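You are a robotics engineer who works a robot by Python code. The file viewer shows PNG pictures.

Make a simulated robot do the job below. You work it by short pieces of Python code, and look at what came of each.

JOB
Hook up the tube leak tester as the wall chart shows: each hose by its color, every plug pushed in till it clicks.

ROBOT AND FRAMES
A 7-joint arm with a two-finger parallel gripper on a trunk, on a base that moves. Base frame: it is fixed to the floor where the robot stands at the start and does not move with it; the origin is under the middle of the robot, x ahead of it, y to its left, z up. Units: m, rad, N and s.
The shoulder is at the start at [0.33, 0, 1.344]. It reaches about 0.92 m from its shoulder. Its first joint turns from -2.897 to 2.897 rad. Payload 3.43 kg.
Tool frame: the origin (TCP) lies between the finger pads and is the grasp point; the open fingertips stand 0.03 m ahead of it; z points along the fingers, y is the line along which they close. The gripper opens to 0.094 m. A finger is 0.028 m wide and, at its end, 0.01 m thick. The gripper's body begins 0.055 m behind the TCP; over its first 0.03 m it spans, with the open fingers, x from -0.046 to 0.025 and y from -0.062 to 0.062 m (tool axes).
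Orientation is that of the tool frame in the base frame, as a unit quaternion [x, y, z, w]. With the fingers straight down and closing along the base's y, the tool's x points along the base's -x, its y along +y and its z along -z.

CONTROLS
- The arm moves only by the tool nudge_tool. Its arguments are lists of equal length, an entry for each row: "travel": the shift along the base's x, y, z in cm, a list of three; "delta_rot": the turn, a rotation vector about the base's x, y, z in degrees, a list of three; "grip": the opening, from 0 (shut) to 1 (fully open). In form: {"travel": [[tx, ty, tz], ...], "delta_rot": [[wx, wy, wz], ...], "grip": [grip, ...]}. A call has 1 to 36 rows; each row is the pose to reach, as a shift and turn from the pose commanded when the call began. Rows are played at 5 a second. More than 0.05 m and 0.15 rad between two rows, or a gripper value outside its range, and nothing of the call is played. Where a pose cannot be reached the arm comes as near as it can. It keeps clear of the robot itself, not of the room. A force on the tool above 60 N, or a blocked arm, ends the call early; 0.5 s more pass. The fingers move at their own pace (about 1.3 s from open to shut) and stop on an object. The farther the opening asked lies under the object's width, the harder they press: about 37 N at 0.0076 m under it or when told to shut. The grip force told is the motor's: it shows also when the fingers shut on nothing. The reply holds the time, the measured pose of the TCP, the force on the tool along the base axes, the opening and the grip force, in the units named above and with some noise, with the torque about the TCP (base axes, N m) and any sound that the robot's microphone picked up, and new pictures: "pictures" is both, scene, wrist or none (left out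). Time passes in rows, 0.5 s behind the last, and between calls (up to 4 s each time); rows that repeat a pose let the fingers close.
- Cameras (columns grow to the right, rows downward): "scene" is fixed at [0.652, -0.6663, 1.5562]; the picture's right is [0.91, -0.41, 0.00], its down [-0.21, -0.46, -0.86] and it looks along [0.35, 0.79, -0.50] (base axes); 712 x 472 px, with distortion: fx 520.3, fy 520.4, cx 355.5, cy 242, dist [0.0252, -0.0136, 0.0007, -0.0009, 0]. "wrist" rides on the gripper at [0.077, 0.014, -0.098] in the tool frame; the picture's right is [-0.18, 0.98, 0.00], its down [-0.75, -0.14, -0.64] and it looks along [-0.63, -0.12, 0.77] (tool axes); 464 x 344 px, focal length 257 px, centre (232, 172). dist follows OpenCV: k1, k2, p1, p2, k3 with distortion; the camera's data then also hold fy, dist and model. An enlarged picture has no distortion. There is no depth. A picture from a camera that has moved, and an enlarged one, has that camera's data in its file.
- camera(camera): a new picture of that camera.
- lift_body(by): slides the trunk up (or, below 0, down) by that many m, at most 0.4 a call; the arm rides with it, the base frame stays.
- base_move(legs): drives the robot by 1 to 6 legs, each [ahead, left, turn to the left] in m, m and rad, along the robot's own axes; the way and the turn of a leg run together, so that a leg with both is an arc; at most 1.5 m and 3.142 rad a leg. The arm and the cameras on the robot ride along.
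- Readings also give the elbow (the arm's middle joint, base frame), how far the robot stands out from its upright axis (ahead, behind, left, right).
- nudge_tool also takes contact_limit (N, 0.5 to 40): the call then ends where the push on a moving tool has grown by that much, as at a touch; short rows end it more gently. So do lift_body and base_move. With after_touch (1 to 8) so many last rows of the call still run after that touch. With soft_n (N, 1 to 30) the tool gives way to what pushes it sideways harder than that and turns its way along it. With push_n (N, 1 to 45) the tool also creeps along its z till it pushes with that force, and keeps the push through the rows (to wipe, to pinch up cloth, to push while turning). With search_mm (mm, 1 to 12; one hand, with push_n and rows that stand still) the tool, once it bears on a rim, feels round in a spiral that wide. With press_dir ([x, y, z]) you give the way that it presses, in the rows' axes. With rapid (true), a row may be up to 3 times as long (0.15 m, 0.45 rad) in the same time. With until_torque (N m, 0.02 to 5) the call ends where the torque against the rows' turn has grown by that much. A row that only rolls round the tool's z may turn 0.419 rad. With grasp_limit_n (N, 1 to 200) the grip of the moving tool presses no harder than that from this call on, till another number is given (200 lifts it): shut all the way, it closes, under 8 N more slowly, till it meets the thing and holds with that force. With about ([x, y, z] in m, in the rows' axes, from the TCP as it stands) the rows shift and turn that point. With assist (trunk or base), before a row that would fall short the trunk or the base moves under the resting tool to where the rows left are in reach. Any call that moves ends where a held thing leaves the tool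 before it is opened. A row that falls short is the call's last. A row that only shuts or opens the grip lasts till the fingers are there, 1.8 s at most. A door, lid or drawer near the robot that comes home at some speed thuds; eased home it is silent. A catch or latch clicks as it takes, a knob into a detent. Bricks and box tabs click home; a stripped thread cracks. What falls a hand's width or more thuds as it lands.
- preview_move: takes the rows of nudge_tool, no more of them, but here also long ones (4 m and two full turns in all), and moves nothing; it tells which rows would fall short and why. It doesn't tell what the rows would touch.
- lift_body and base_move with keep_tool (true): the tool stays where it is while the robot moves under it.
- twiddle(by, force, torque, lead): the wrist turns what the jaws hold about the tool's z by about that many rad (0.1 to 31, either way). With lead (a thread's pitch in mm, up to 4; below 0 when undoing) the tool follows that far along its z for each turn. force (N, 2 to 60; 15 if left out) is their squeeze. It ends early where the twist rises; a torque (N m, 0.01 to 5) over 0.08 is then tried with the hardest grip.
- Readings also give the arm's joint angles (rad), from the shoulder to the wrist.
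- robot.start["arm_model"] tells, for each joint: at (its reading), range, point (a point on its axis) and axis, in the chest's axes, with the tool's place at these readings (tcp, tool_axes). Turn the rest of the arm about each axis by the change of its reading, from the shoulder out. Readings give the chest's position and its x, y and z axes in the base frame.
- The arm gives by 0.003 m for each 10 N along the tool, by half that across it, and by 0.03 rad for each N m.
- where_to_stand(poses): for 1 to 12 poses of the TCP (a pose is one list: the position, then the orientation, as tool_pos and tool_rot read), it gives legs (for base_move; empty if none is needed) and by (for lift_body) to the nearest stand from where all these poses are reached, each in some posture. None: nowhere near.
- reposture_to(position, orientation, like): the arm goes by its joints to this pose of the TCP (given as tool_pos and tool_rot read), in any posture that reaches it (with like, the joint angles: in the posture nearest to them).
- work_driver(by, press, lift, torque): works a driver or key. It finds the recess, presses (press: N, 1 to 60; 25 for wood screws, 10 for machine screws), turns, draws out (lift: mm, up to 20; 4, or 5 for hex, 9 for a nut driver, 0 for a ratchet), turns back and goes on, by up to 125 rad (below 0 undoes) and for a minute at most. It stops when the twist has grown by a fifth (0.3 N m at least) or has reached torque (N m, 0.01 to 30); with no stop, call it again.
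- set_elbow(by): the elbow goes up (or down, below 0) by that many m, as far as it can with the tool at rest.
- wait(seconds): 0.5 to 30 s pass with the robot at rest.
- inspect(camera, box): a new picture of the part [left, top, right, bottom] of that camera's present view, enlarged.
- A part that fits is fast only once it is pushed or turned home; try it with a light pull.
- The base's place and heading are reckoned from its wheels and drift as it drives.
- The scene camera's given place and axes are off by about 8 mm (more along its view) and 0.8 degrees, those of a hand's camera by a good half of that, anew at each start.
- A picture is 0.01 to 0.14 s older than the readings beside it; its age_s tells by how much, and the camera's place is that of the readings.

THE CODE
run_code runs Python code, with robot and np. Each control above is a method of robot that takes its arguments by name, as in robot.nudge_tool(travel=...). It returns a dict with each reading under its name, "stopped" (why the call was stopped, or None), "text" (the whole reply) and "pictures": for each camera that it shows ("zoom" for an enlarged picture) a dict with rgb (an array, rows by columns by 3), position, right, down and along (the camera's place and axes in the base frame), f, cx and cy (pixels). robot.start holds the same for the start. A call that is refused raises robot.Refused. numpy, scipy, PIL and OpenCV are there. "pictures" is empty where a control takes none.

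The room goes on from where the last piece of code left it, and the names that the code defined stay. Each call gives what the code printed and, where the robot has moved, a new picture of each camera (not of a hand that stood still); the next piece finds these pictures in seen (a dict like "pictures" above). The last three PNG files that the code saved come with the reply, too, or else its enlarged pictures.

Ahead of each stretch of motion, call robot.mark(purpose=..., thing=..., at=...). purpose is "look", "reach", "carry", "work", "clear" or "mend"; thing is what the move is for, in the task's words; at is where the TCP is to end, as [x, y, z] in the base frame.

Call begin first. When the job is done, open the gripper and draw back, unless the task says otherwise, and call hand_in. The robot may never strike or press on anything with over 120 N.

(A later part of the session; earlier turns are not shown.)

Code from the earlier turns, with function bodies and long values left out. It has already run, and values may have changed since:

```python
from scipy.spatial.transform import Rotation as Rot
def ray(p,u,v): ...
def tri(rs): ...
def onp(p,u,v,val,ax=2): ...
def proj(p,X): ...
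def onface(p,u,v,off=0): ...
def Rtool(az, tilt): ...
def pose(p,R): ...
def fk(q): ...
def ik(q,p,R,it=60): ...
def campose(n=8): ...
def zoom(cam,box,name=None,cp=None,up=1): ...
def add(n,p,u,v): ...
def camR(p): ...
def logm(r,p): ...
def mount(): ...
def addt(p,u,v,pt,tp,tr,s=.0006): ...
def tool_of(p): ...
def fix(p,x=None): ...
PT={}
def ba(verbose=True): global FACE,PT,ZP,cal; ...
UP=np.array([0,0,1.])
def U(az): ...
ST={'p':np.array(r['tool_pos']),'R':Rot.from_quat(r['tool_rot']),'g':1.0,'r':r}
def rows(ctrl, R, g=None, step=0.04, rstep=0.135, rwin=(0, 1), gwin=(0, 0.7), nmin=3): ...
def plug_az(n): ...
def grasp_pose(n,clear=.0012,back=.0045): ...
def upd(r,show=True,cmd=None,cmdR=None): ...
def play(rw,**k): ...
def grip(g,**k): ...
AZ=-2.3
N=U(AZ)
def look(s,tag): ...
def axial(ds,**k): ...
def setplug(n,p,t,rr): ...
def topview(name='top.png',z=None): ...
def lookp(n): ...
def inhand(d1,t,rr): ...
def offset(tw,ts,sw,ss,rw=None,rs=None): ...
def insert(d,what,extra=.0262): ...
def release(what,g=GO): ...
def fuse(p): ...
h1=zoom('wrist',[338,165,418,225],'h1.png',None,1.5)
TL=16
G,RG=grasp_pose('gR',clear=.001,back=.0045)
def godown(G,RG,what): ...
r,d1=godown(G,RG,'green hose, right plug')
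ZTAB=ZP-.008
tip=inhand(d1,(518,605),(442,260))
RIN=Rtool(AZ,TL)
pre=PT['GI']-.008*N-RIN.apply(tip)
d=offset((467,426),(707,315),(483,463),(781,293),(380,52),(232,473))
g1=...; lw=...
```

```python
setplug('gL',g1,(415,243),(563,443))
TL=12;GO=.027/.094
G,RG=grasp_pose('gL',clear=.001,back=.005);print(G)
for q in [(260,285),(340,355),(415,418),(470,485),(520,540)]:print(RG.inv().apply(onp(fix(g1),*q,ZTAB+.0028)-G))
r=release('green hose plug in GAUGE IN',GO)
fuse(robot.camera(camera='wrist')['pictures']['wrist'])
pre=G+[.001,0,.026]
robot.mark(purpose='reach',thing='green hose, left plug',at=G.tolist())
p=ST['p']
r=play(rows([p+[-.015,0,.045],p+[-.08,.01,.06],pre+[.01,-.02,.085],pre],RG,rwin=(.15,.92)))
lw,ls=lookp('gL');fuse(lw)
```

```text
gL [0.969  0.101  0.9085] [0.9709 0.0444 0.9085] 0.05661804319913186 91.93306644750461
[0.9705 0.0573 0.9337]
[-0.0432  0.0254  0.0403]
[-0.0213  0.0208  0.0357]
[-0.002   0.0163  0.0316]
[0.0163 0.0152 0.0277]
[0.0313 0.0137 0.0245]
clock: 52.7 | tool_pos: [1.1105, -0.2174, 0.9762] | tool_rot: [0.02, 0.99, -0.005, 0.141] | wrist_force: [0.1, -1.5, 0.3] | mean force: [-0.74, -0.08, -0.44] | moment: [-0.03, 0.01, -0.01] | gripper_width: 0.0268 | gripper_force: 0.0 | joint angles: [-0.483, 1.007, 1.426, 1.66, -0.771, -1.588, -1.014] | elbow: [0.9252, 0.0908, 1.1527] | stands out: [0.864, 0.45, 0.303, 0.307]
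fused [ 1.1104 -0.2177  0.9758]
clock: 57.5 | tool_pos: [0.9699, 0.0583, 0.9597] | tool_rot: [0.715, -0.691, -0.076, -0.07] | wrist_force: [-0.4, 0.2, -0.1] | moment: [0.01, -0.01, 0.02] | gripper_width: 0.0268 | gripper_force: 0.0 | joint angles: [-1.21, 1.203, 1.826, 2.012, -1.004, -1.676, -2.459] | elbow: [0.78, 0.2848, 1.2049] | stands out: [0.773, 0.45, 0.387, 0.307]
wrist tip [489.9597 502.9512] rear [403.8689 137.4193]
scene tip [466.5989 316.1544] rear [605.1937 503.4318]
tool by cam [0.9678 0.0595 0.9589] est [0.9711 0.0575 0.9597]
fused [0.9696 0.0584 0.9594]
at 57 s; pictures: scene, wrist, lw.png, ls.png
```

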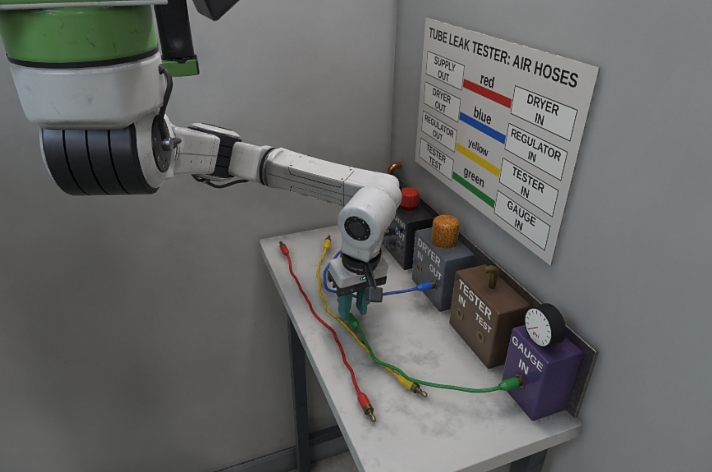

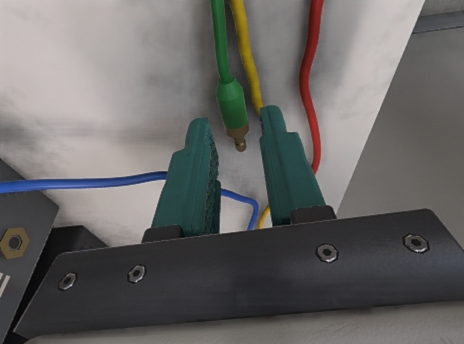

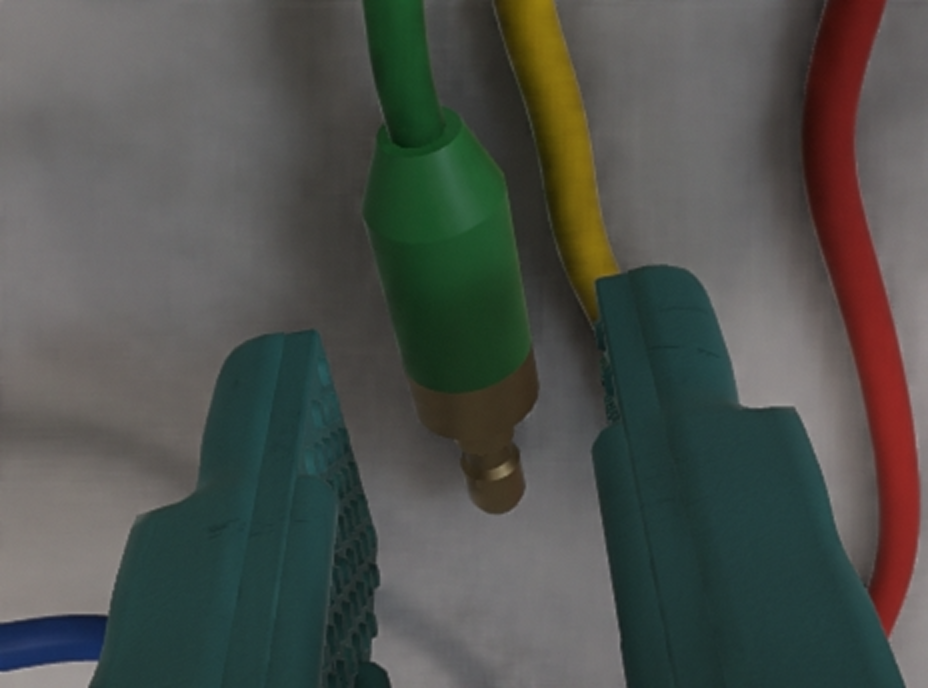

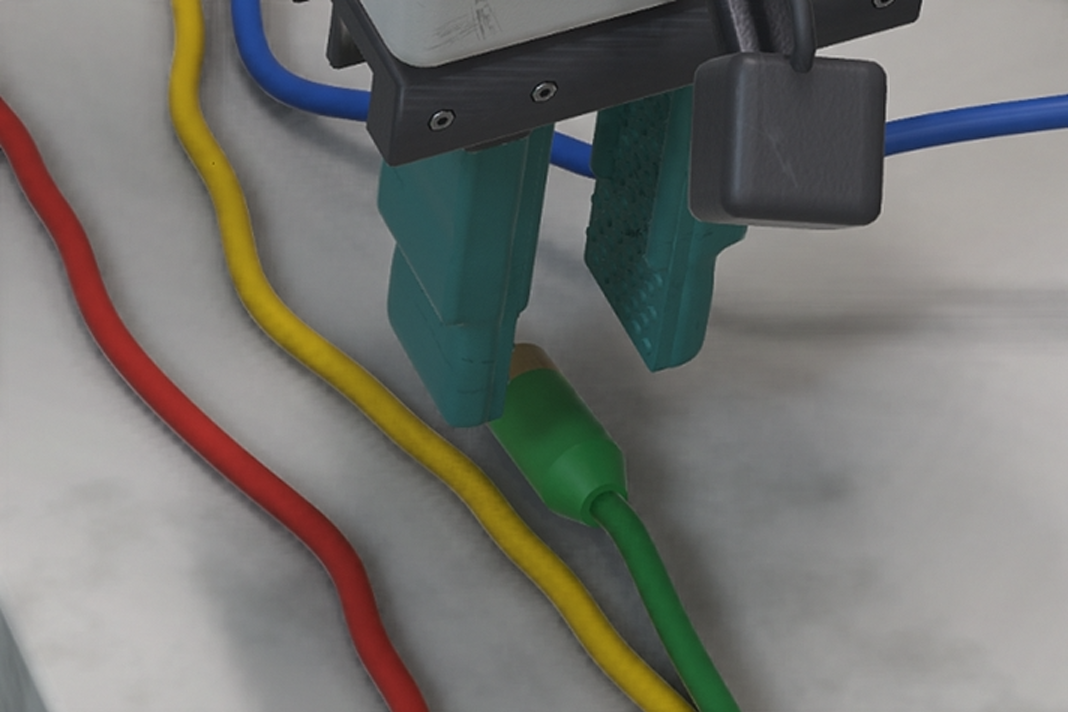

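```python
def pts(P,gs,R=None,**k):
    rv=np.zeros(3) if R is None else np.degrees((R*ST['R'].inv()).as_rotvec())
    return play(dict(travel=[((np.array(p)-ST['p'])*100).tolist() for p in P],delta_rot=[rv.tolist()]*len(P),grip=list(gs)),**k)
G=G+[.001,-.0005,0];ey=RG.apply([0,1,0])
P=[G-.0015*ey+.018*UP,G-.002*ey+.011*UP,G-.004*ey+.0065*UP,G-.008*ey+.006*UP,G-.011*ey+.005*UP,G-.0115*ey+.002*UP,G-.0115*ey]
robot.mark(purpose='reach',thing='green hose, left plug',at=P[-1].tolist())
r=pts(P,[GO,GO,GO]+[.022/.094]*4,RG,contact_limit=6)
if r['stopped'] is None:r=grip(0)
d1=zoom('wrist',[170,60,300,190],'d1.png',None,2)
g1=zoom('scene',[315,290,395,350],'g1.png',None,1.5)
```

```text
clock: 59.4 | tool_pos: [0.9854, 0.0571, 0.9335] | tool_rot: [0.715, -0.691, -0.076, -0.07] | wrist_force: [-0.7, 0.2, 1.2] | moment: [0.02, 0.02, -0.02] | gripper_width: 0.0216 | gripper_force: 0.0 | joint angles: [-1.175, 1.176, 1.847, 1.929, -0.974, -1.63, -2.435] | elbow: [0.7922, 0.2736, 1.1959] | stands out: [0.785, 0.45, 0.378, 0.307]
clock: 60.2 | tool_pos: [0.9845, 0.0562, 0.9349] | tool_rot: [0.715, -0.691, -0.076, -0.07] | wrist_force: [-0.8, -0.3, -0.2] | mean force: [0.31, 0.0, 0.15] | moment: [0.01, 0.02, 0.01] | gripper_width: 0.015 | gripper_force: 37.0 | joint angles: [-1.173, 1.175, 1.847, 1.929, -0.972, -1.63, -2.435] | elbow: [0.7873, 0.2762, 1.1937] | stands out: [0.785, 0.45, 0.378, 0.307]
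at 60 s; pictures: scene, wrist, d1.png, g1.png
```

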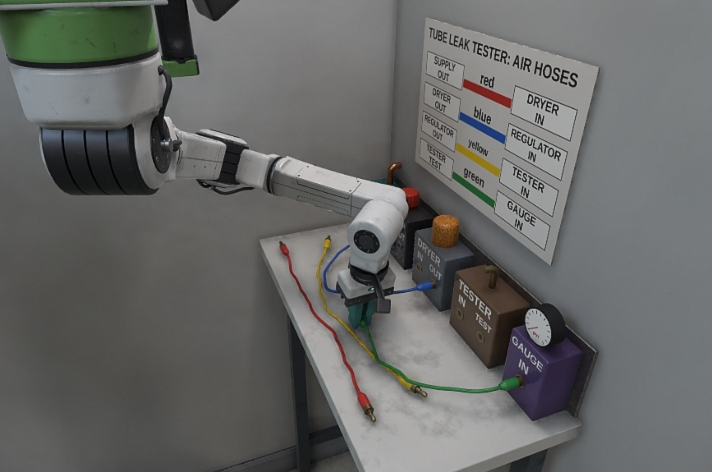

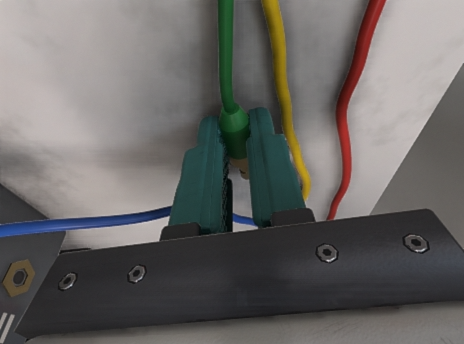

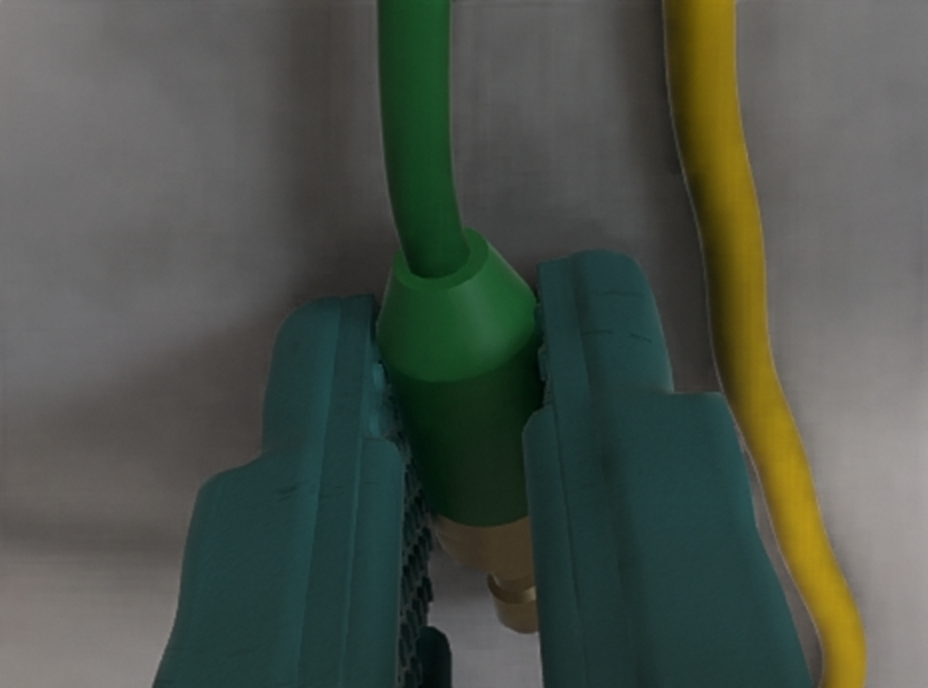

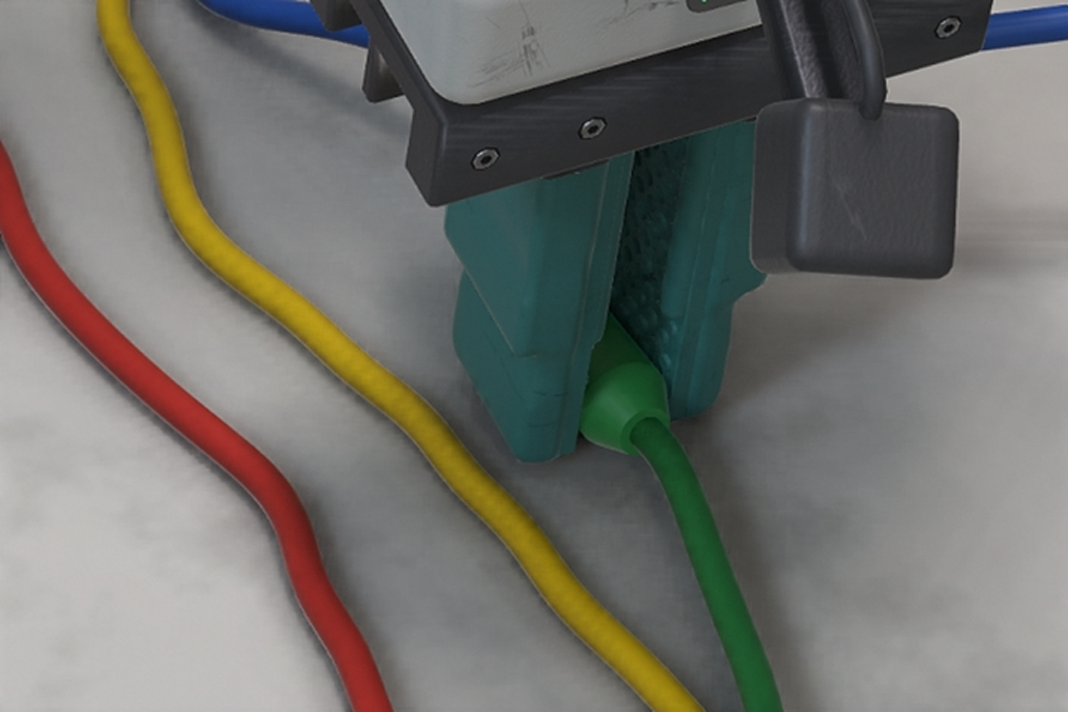

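```python
fuse(d1)
tip=inhand(d1,(521,621),(440,258))
RIN=Rtool(AZ,TL)
pre=PT['TT']-.008*N-RIN.apply(tip);print(pre)
robot.mark(purpose='carry',thing='green hose plug to TESTER TEST',at=pre.tolist())
r=play(rows([ST['p']+[0.01,-.025,.04],pre-.02*N+[0,.035,0.003],pre-.018*N,pre],RIN,rwin=(.12,.9),step=.028))
lw,ls=look('TT','a');topview()
```

```text
fused [0.9834 0.0571 0.9341]
in hand [-0.0358 -0.0006  0.0335] [ 0.0198 -0.      0.0219] 0.056811228089494056
[ 1.0875 -0.1061  0.9752]
clock: 64.3 | tool_pos: [1.0874, -0.1078, 0.9737] | tool_rot: [0.017, 0.994, -0.002, 0.105] | wrist_force: [-0.1, -0.3, -0.2] | moment: [0.01, 0.05, 0.0] | gripper_width: 0.015 | gripper_force: 36.9 | joint angles: [-0.723, 1.37, 1.822, 1.772, -1.129, -1.269, -1.105] | elbow: [0.9233, 0.1899, 1.2596] | stands out: [0.852, 0.45, 0.303, 0.307]
wrist socket [508.4081 497.7804] tip [473.8674 442.3452]
scene socket [763.5421 292.2396] tip [703.4047 337.2448]
at 64 s; pictures: scene, wrist, lw.png, ls.png, top.png
```

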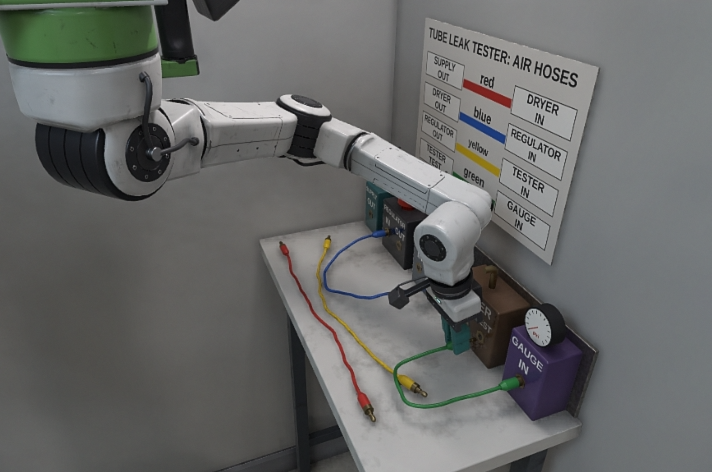

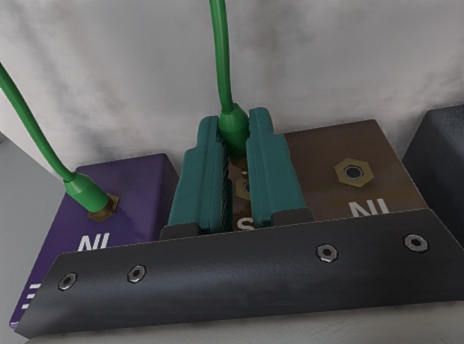

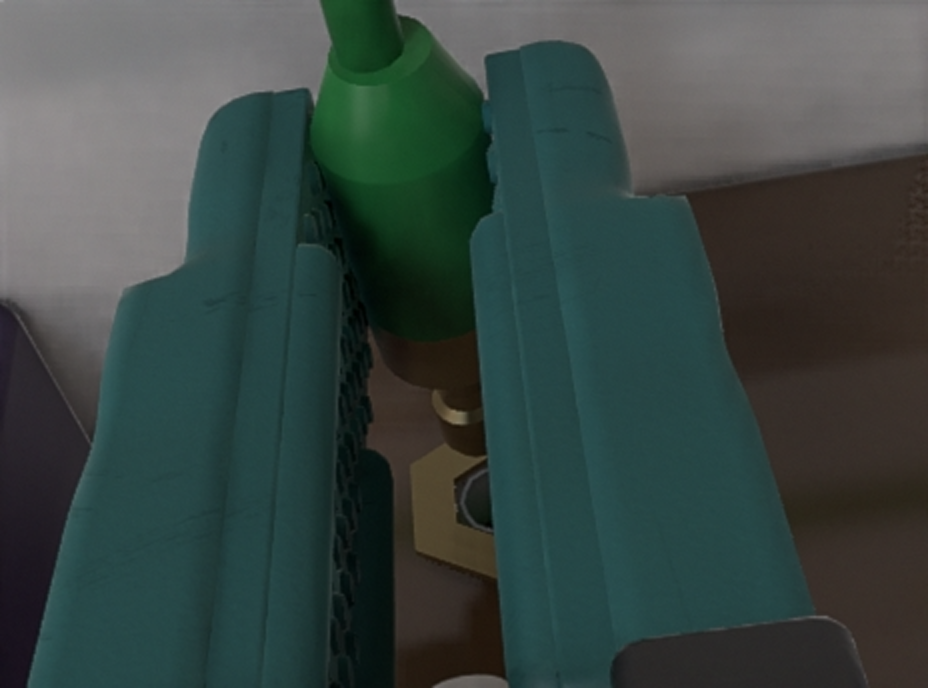

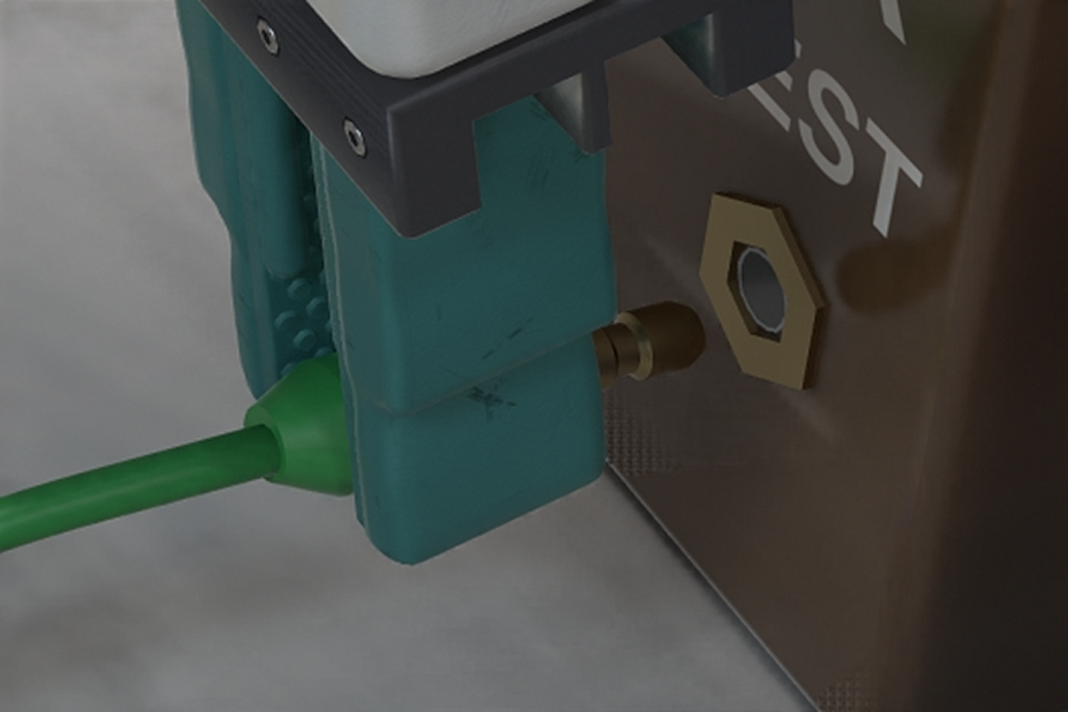

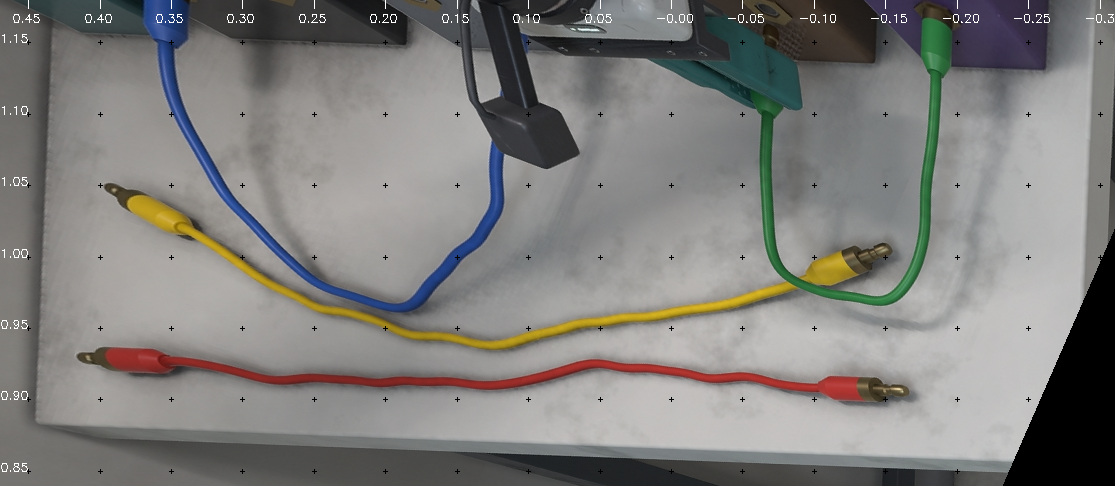

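```python
d=offset((470,443),(696,329),(497,494),(759,291),(378,50),(264,443))
if np.linalg.norm(d-(d@N)*N)<.0035:
    r=insert(d,'green hose plug into TESTER TEST')
    lw,ls=look('TT','a');topview()
    g1=zoom('scene',[295,222,375,282],'g1.png',None,1.5)
```

```text
tip (array([ 1.1261, -0.1105,  0.9498]), [0.00033666515282377804, 0.0003366651528238281]) sock (array([ 1.1358, -0.109 ,  0.9508]), [0.0005123645672212285, 0.0005123645672210586]) d [0.0097 0.0015 0.001 ] lat [0.0001 0.0019 0.001 ]
axis [ 0.0577 -0.0023 -0.0016] -2.319868452363883 -1.5472152811937587
clock: 67.0 | tool_pos: [1.1174, -0.105, 0.976] | tool_rot: [0.022, 0.995, -0.002, 0.101] | wrist_force: [-13.8, 1.6, 1.7] | moment: [0.02, 0.13, -0.01] | gripper_width: 0.015 | gripper_force: 36.4 | joint angles: [-0.684, 1.372, 1.803, 1.653, -1.173, -1.248, -1.012] | elbow: [0.9315, 0.1772, 1.2674] | stands out: [0.881, 0.45, 0.303, 0.307] | heard: snap
clock: 67.9 | tool_pos: [1.1172, -0.1049, 0.9757] | tool_rot: [0.022, 0.994, -0.004, 0.106] | wrist_force: [-0.4, -2.6, -1.2] | moment: [-0.06, -0.09, -0.08] | gripper_width: 0.015 | gripper_force: 36.7 | joint angles: [-0.691, 1.37, 1.805, 1.663, -1.161, -1.244, -1.019] | elbow: [0.9281, 0.1803, 1.2663] | stands out: [0.879, 0.45, 0.303, 0.307]
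wrist socket [455.6299 319.1198] tip [475.4073 442.2221]
scene socket [763.5421 292.2396] tip [921.4201 252.0712]
at 68 s; pictures: scene, wrist, ls.png, top.png, g1.png
```

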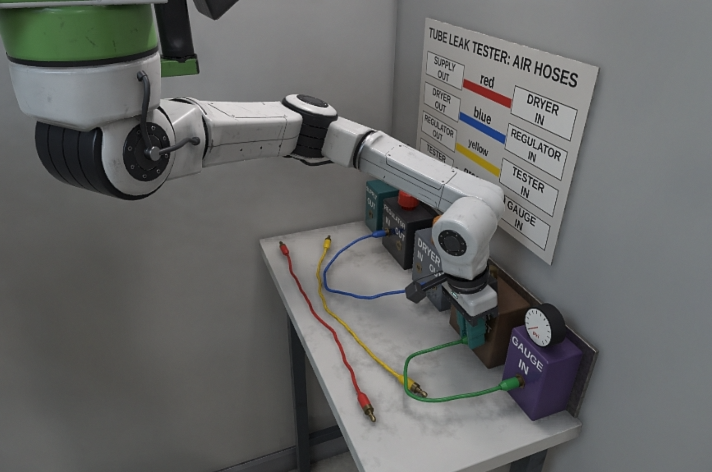

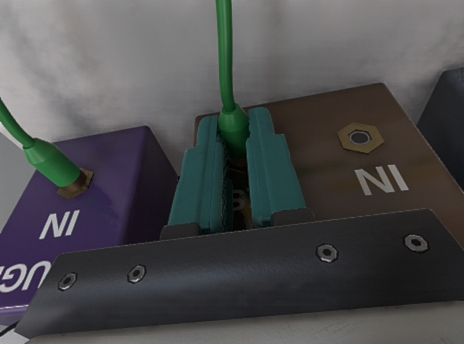

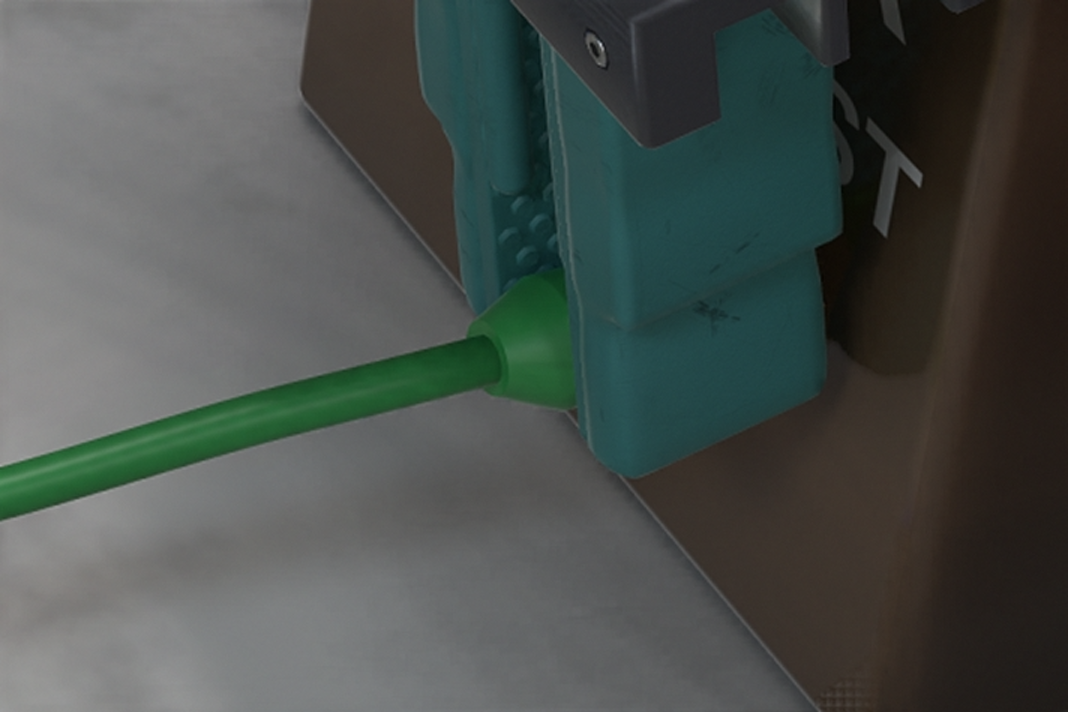

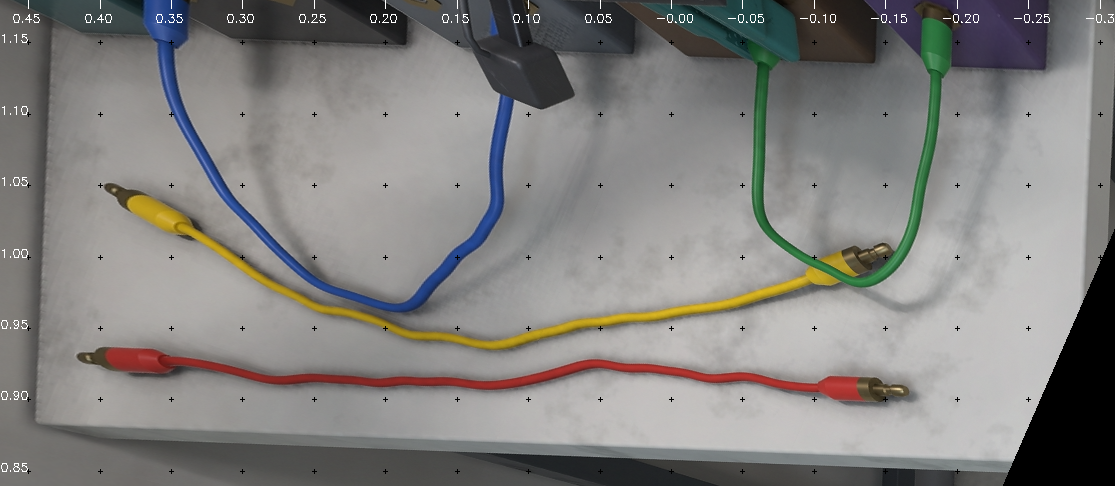

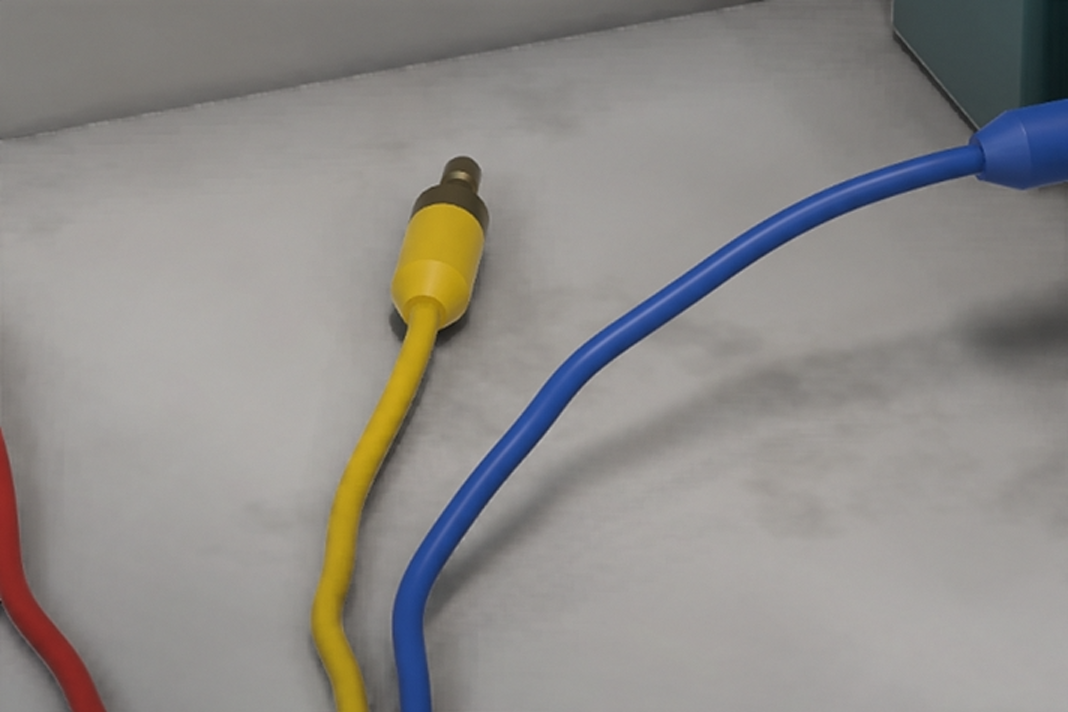

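```python
r=axial([-.0015])
setplug('yL',g1,(463,167),(425,313))
g2=zoom('scene',[370,350,460,415],'g2.png',None,1.5)
```

```text
clock: 68.3 | tool_pos: [1.1171, -0.1048, 0.9756] | tool_rot: [0.022, 0.994, -0.004, 0.108] | wrist_force: [3.5, -2.9, -0.6] | moment: [-0.07, -0.12, -0.09] | gripper_width: 0.015 | gripper_force: 36.3 | joint angles: [-0.693, 1.37, 1.805, 1.667, -1.157, -1.243, -1.021] | elbow: [0.9269, 0.1805, 1.263] | stands out: [0.879, 0.45, 0.303, 0.307]
yL [1.0466 0.387  0.9085] [1.0185 0.3359 0.9085] 0.058314706005265414 61.194713735672714
at 68 s; pictures: scene, wrist, g2.png
```

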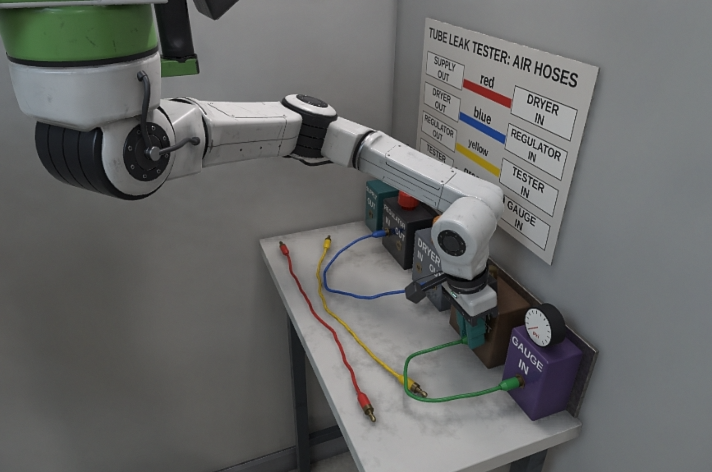

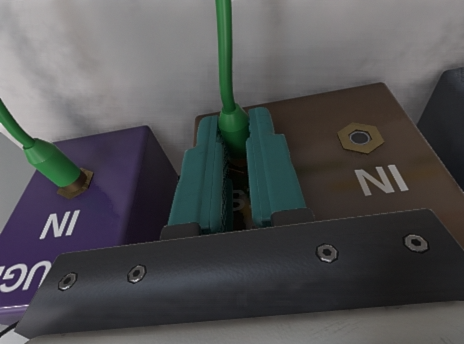

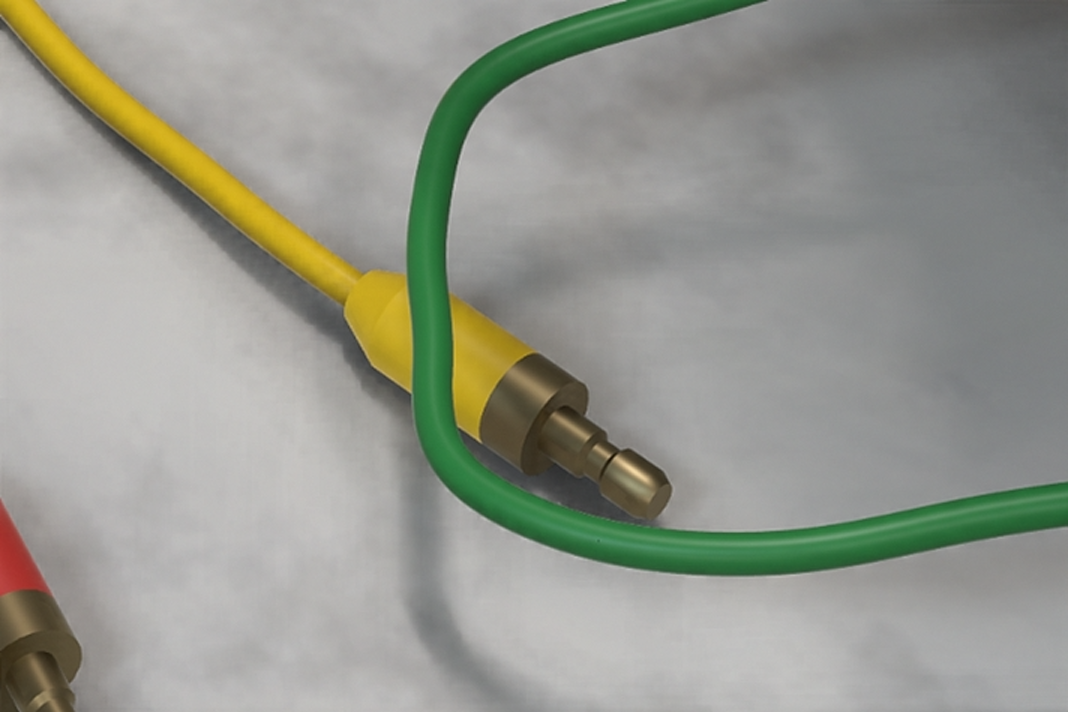

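```python
setplug('yR',g2,(658,500),(362,294))
G,RG=grasp_pose('yR',clear=.001,back=.0055);print(G);u=U(plug_az('yR'))
r=release('green hose plug in TESTER TEST',GO)
fuse(robot.camera(camera='wrist')['pictures']['wrist'])
pre=G-.04*u+.016*UP
robot.mark(purpose='reach',thing='yellow hose, right plug',at=G.tolist())
p=ST['p']
r=play(rows([p+[-.015,0,.045],p+[-.06,.02,.05],pre+[.005,.015,.06],pre],RG,rwin=(.2,.92),step=.03))
lw,ls=lookp('yR');fuse(lw)
lw2=zoom('wrist',[140,90,340,240],'lw2.png',None,2)
```

```text
yR [ 1.0048 -0.1547  0.9085] [ 0.9841 -0.1005  0.9085] 0.058023057429844704 -69.08075906119953
[ 0.9888 -0.1127  0.9337]
clock: 69.5 | tool_pos: [1.118, -0.1054, 0.9751] | tool_rot: [0.022, 0.994, -0.004, 0.108] | wrist_force: [0.7, -1.0, -0.4] | mean force: [0.28, -0.81, -1.37] | moment: [0.01, 0.04, 0.01] | gripper_width: 0.0269 | gripper_force: 0.0 | joint angles: [-0.695, 1.368, 1.803, 1.667, -1.155, -1.241, -1.019] | elbow: [0.9239, 0.1799, 1.2642] | stands out: [0.878, 0.45, 0.303, 0.307]
fused [ 1.1169 -0.1056  0.9755]
clock: 72.9 | tool_pos: [0.9733, -0.0751, 0.9497] | tool_rot: [0.561, 0.822, -0.057, 0.083] | wrist_force: [0.1, 0.7, 0.3] | moment: [0.03, 0.0, -0.02] | gripper_width: 0.0269 | gripper_force: 0.0 | joint angles: [-0.942, 1.44, 2.056, 2.021, -1.227, -1.002, 0.03] | elbow: [0.866, 0.254, 1.2816] | stands out: [0.771, 0.45, 0.351, 0.307]
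wrist tip [561.2382 734.1437] rear [509.6565 477.1768]
scene tip [681.8812 529.5114] rear [382.0516 320.8664]
tool by cam [ 0.9731 -0.0756  0.9494] est [ 0.9742 -0.0753  0.9497]
fused [ 0.9735 -0.0753  0.9496]
at 73 s; pictures: scene, wrist, lw.png, ls.png, lw2.png
```

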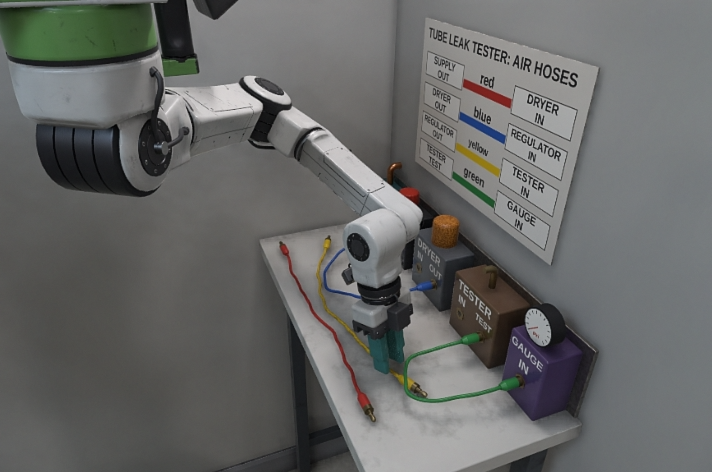

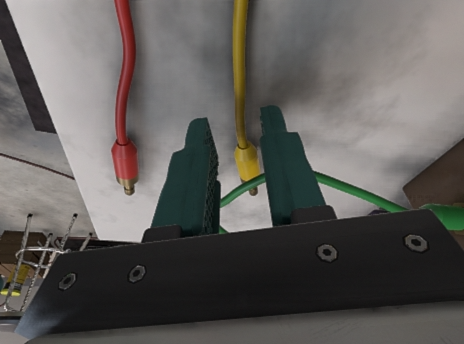

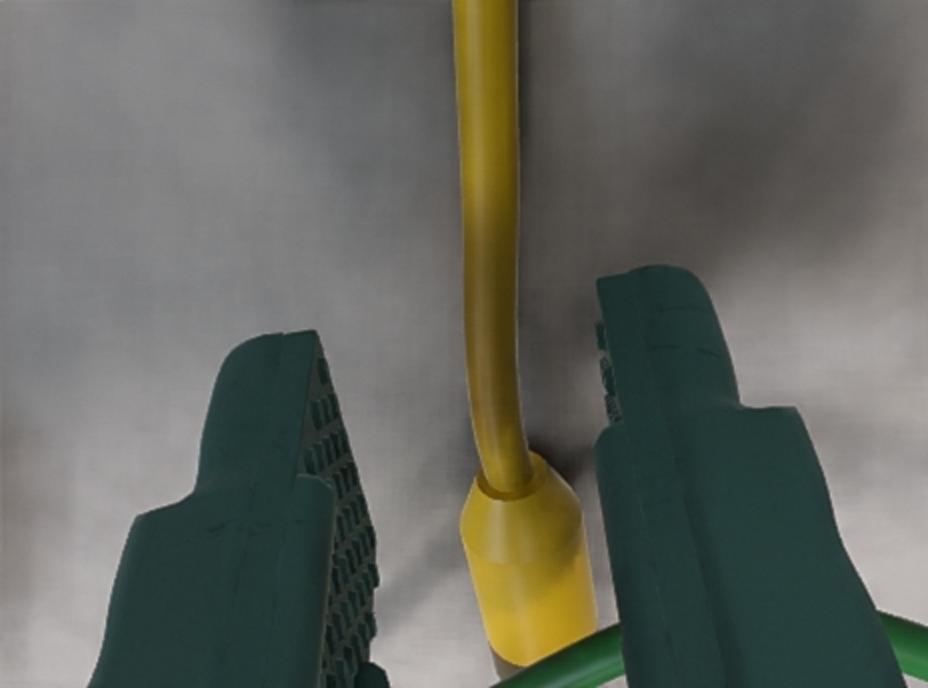

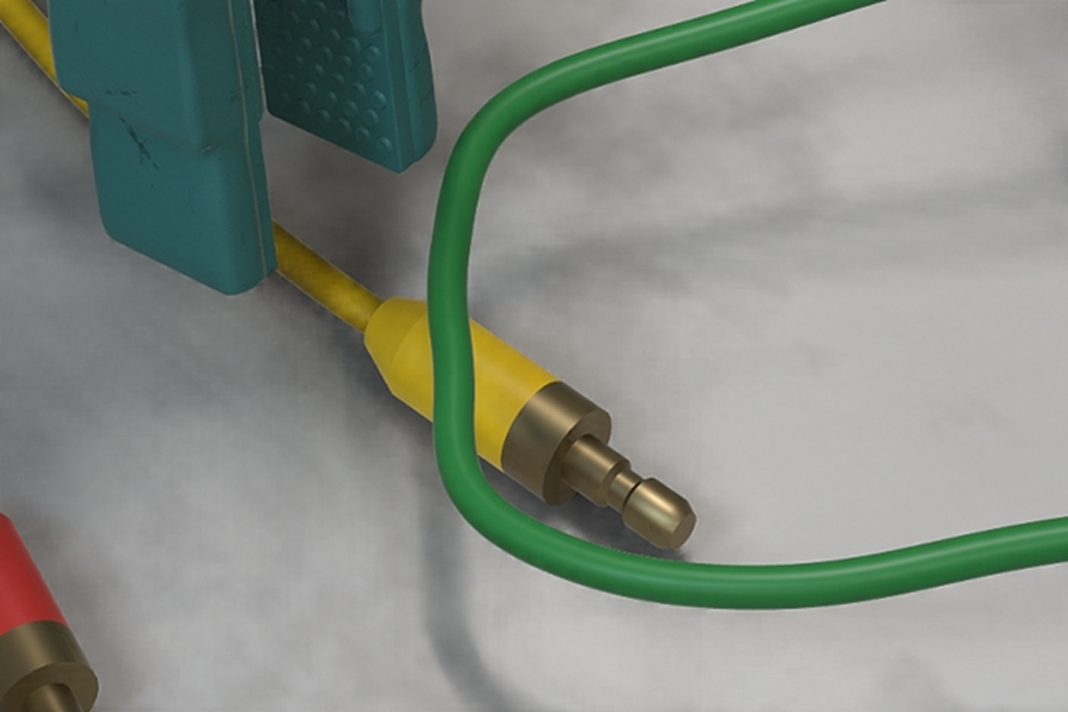

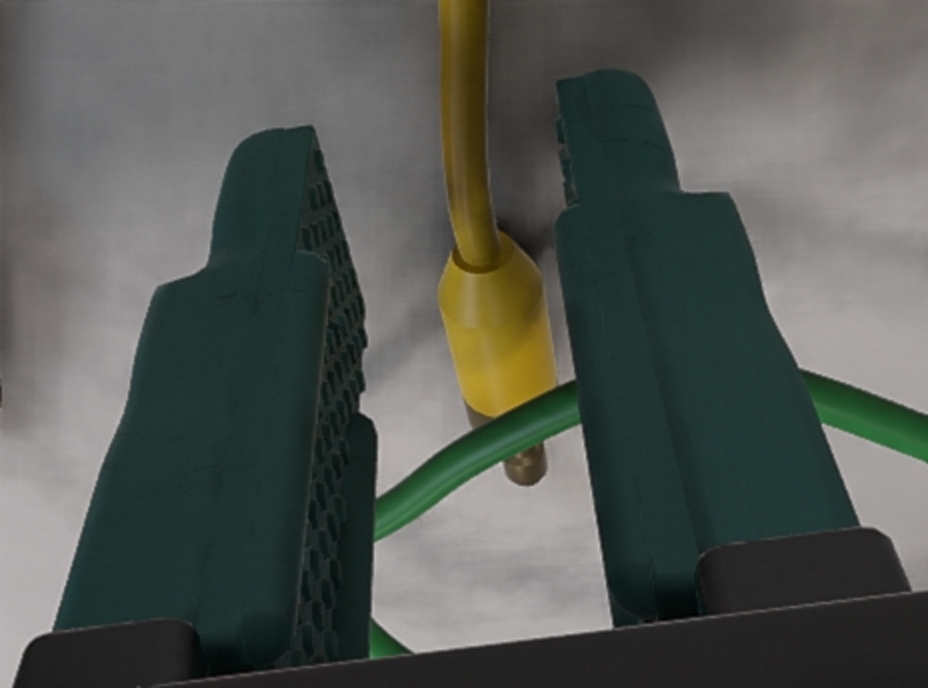

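```python
best=min(((tri([ray(fix(lw2),520,430),ray(fix(ls),a,b)])) for a,b in [(560,75),(500,115),(470,160),(452,220),(448,280),(453,340),(455,400)]),key=lambda t:t[1][0]);print('green over plug',best)
r=play(rows([G-.036*u+.003*UP,G-.02*u+.002*UP,G],RG,step=.008),contact_limit=6)
if r['stopped'] is None:r=grip(0)
d1=zoom('wrist',[170,60,300,190],'d1.png',None,2)
g2=zoom('scene',[370,350,460,415],'g2.png',None,1.5)
```

```text
green over plug (array([ 0.9899, -0.1083,  0.9338]), [0.00045356273713000457, 0.0004535627371299394])
clock: 75.3 | tool_pos: [0.9883, -0.1132, 0.9345] | tool_rot: [0.563, 0.82, -0.057, 0.083] | wrist_force: [-2.7, -0.5, -1.8] | moment: [0.02, 0.03, 0.02] | gripper_width: 0.0265 | gripper_force: 0.0 | joint angles: [-0.827, 1.389, 2.042, 1.941, -1.206, -1.011, -0.017] | elbow: [0.8956, 0.2201, 1.2634] | stands out: [0.784, 0.45, 0.318, 0.307]
clock: 76.0 | tool_pos: [0.9885, -0.1122, 0.9338] | tool_rot: [0.564, 0.82, -0.056, 0.084] | wrist_force: [-2.1, -0.5, -0.5] | mean force: [-2.03, -0.22, -0.69] | moment: [0.01, -0.01, 0.0] | gripper_width: 0.0147 | gripper_force: 37.2 | joint angles: [-0.827, 1.389, 2.04, 1.939, -1.208, -1.011, -0.012] | elbow: [0.897, 0.2214, 1.2601] | stands out: [0.785, 0.45, 0.318, 0.307]
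at 76 s; pictures: scene, wrist, d1.png, g2.png
```

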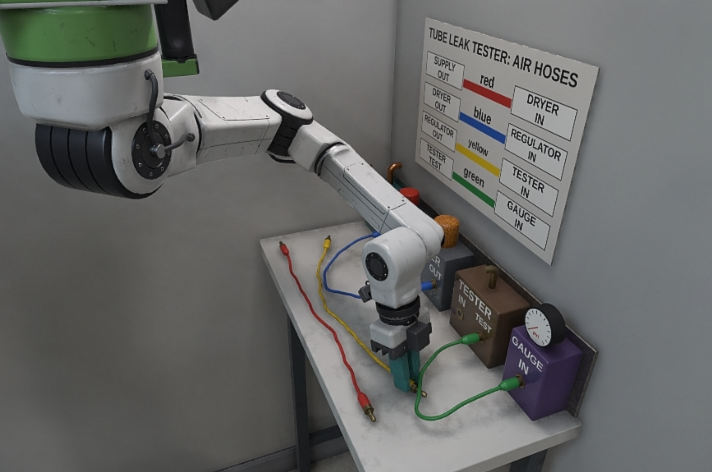

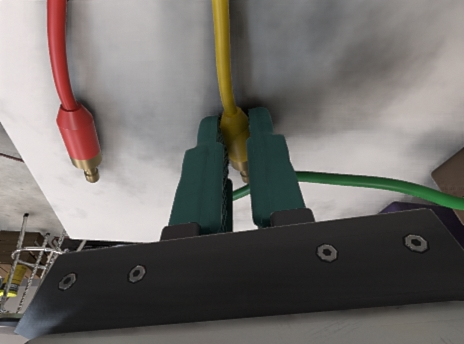

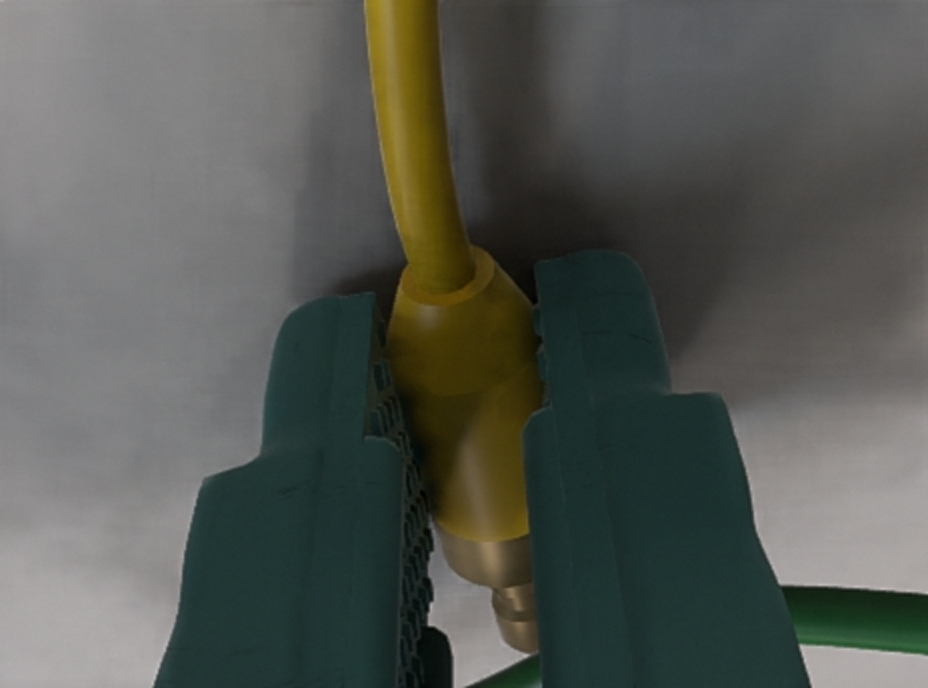

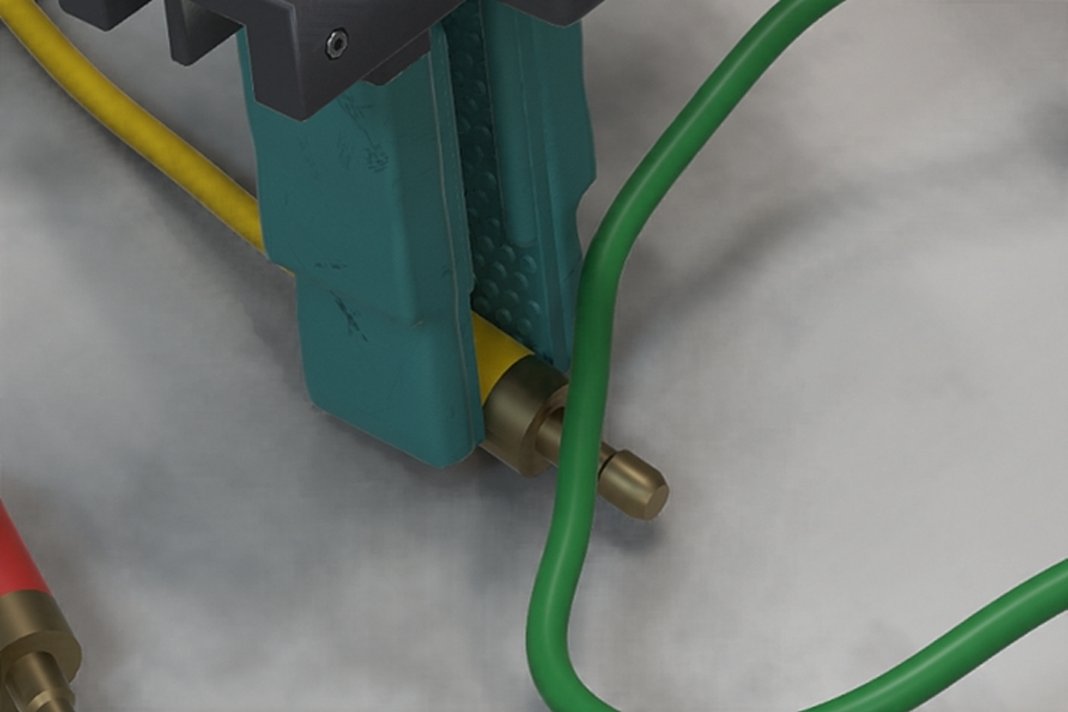

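```python
fuse(d1)
tip=inhand(d1,(524,642),(447,275))
pre=PT['TI']-.008*N-RIN.apply(tip);print(pre)
p=ST['p']
rw=rows([p+[-.003,.062,.006],p+[.03,.075,.01],pre-.028*N,pre],RIN,rwin=(.08,.72),step=.025)
for t,w in zip(rw['travel'],rw['delta_rot']):print((p+np.array(t)/100+(Rot.from_rotvec(np.radians(w))*ST['R']).apply(tip)).round(3),end=' ')
robot.mark(purpose='carry',thing='yellow hose plug to TESTER IN',at=pre.tolist())
r=play(rw)
lw,ls=look('TI','a');topview()
```

```text
fused [ 0.9884 -0.1128  0.9334]
in hand [-0.0391 -0.001   0.0332] [0.0182 0.0001 0.0215] 0.058506752863930644
[ 1.087  -0.0377  0.9741]
[ 1.004 -0.15   0.909] [ 1.006 -0.142  0.91 ] [ 1.011 -0.133  0.911] [ 1.016 -0.122  0.912] [ 1.023 -0.109  0.914] [ 1.031 -0.096  0.916] [ 1.041 -0.083  0.919] [ 1.053 -0.071  0.922] [ 1.064 -0.061  0.926] [ 1.075 -0.053  0.931] [ 1.086 -0.046  0.935] [ 1.095 -0.041  0.939] [ 1.104 -0.04   0.943] [ 1.113 -0.039  0.946] [ 1.12  -0.039  0.948] [ 1.127 -0.039  0.949] [ 1.132 -0.04   0.95 ] clock: 79.7 | tool_pos: [1.0863, -0.0373, 0.9743] | tool_rot: [0.019, 0.995, 0.0, 0.102] | wrist_force: [-1.6, -0.5, 0.0] | moment: [0.0, -0.01, -0.07] | gripper_width: 0.0147 | gripper_force: 36.5 | joint angles: [-0.911, 1.325, 1.796, 1.792, -1.108, -1.29, -0.925] | elbow: [0.8719, 0.2398, 1.2485] | stands out: [0.848, 0.45, 0.333, 0.307]
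wrist socket [486.6265 507.5088] tip [480.0615 464.6743]
scene socket [752.7518 305.9603] tip [687.6769 319.3526]
at 80 s; pictures: scene, wrist, lw.png, ls.png, top.png
```

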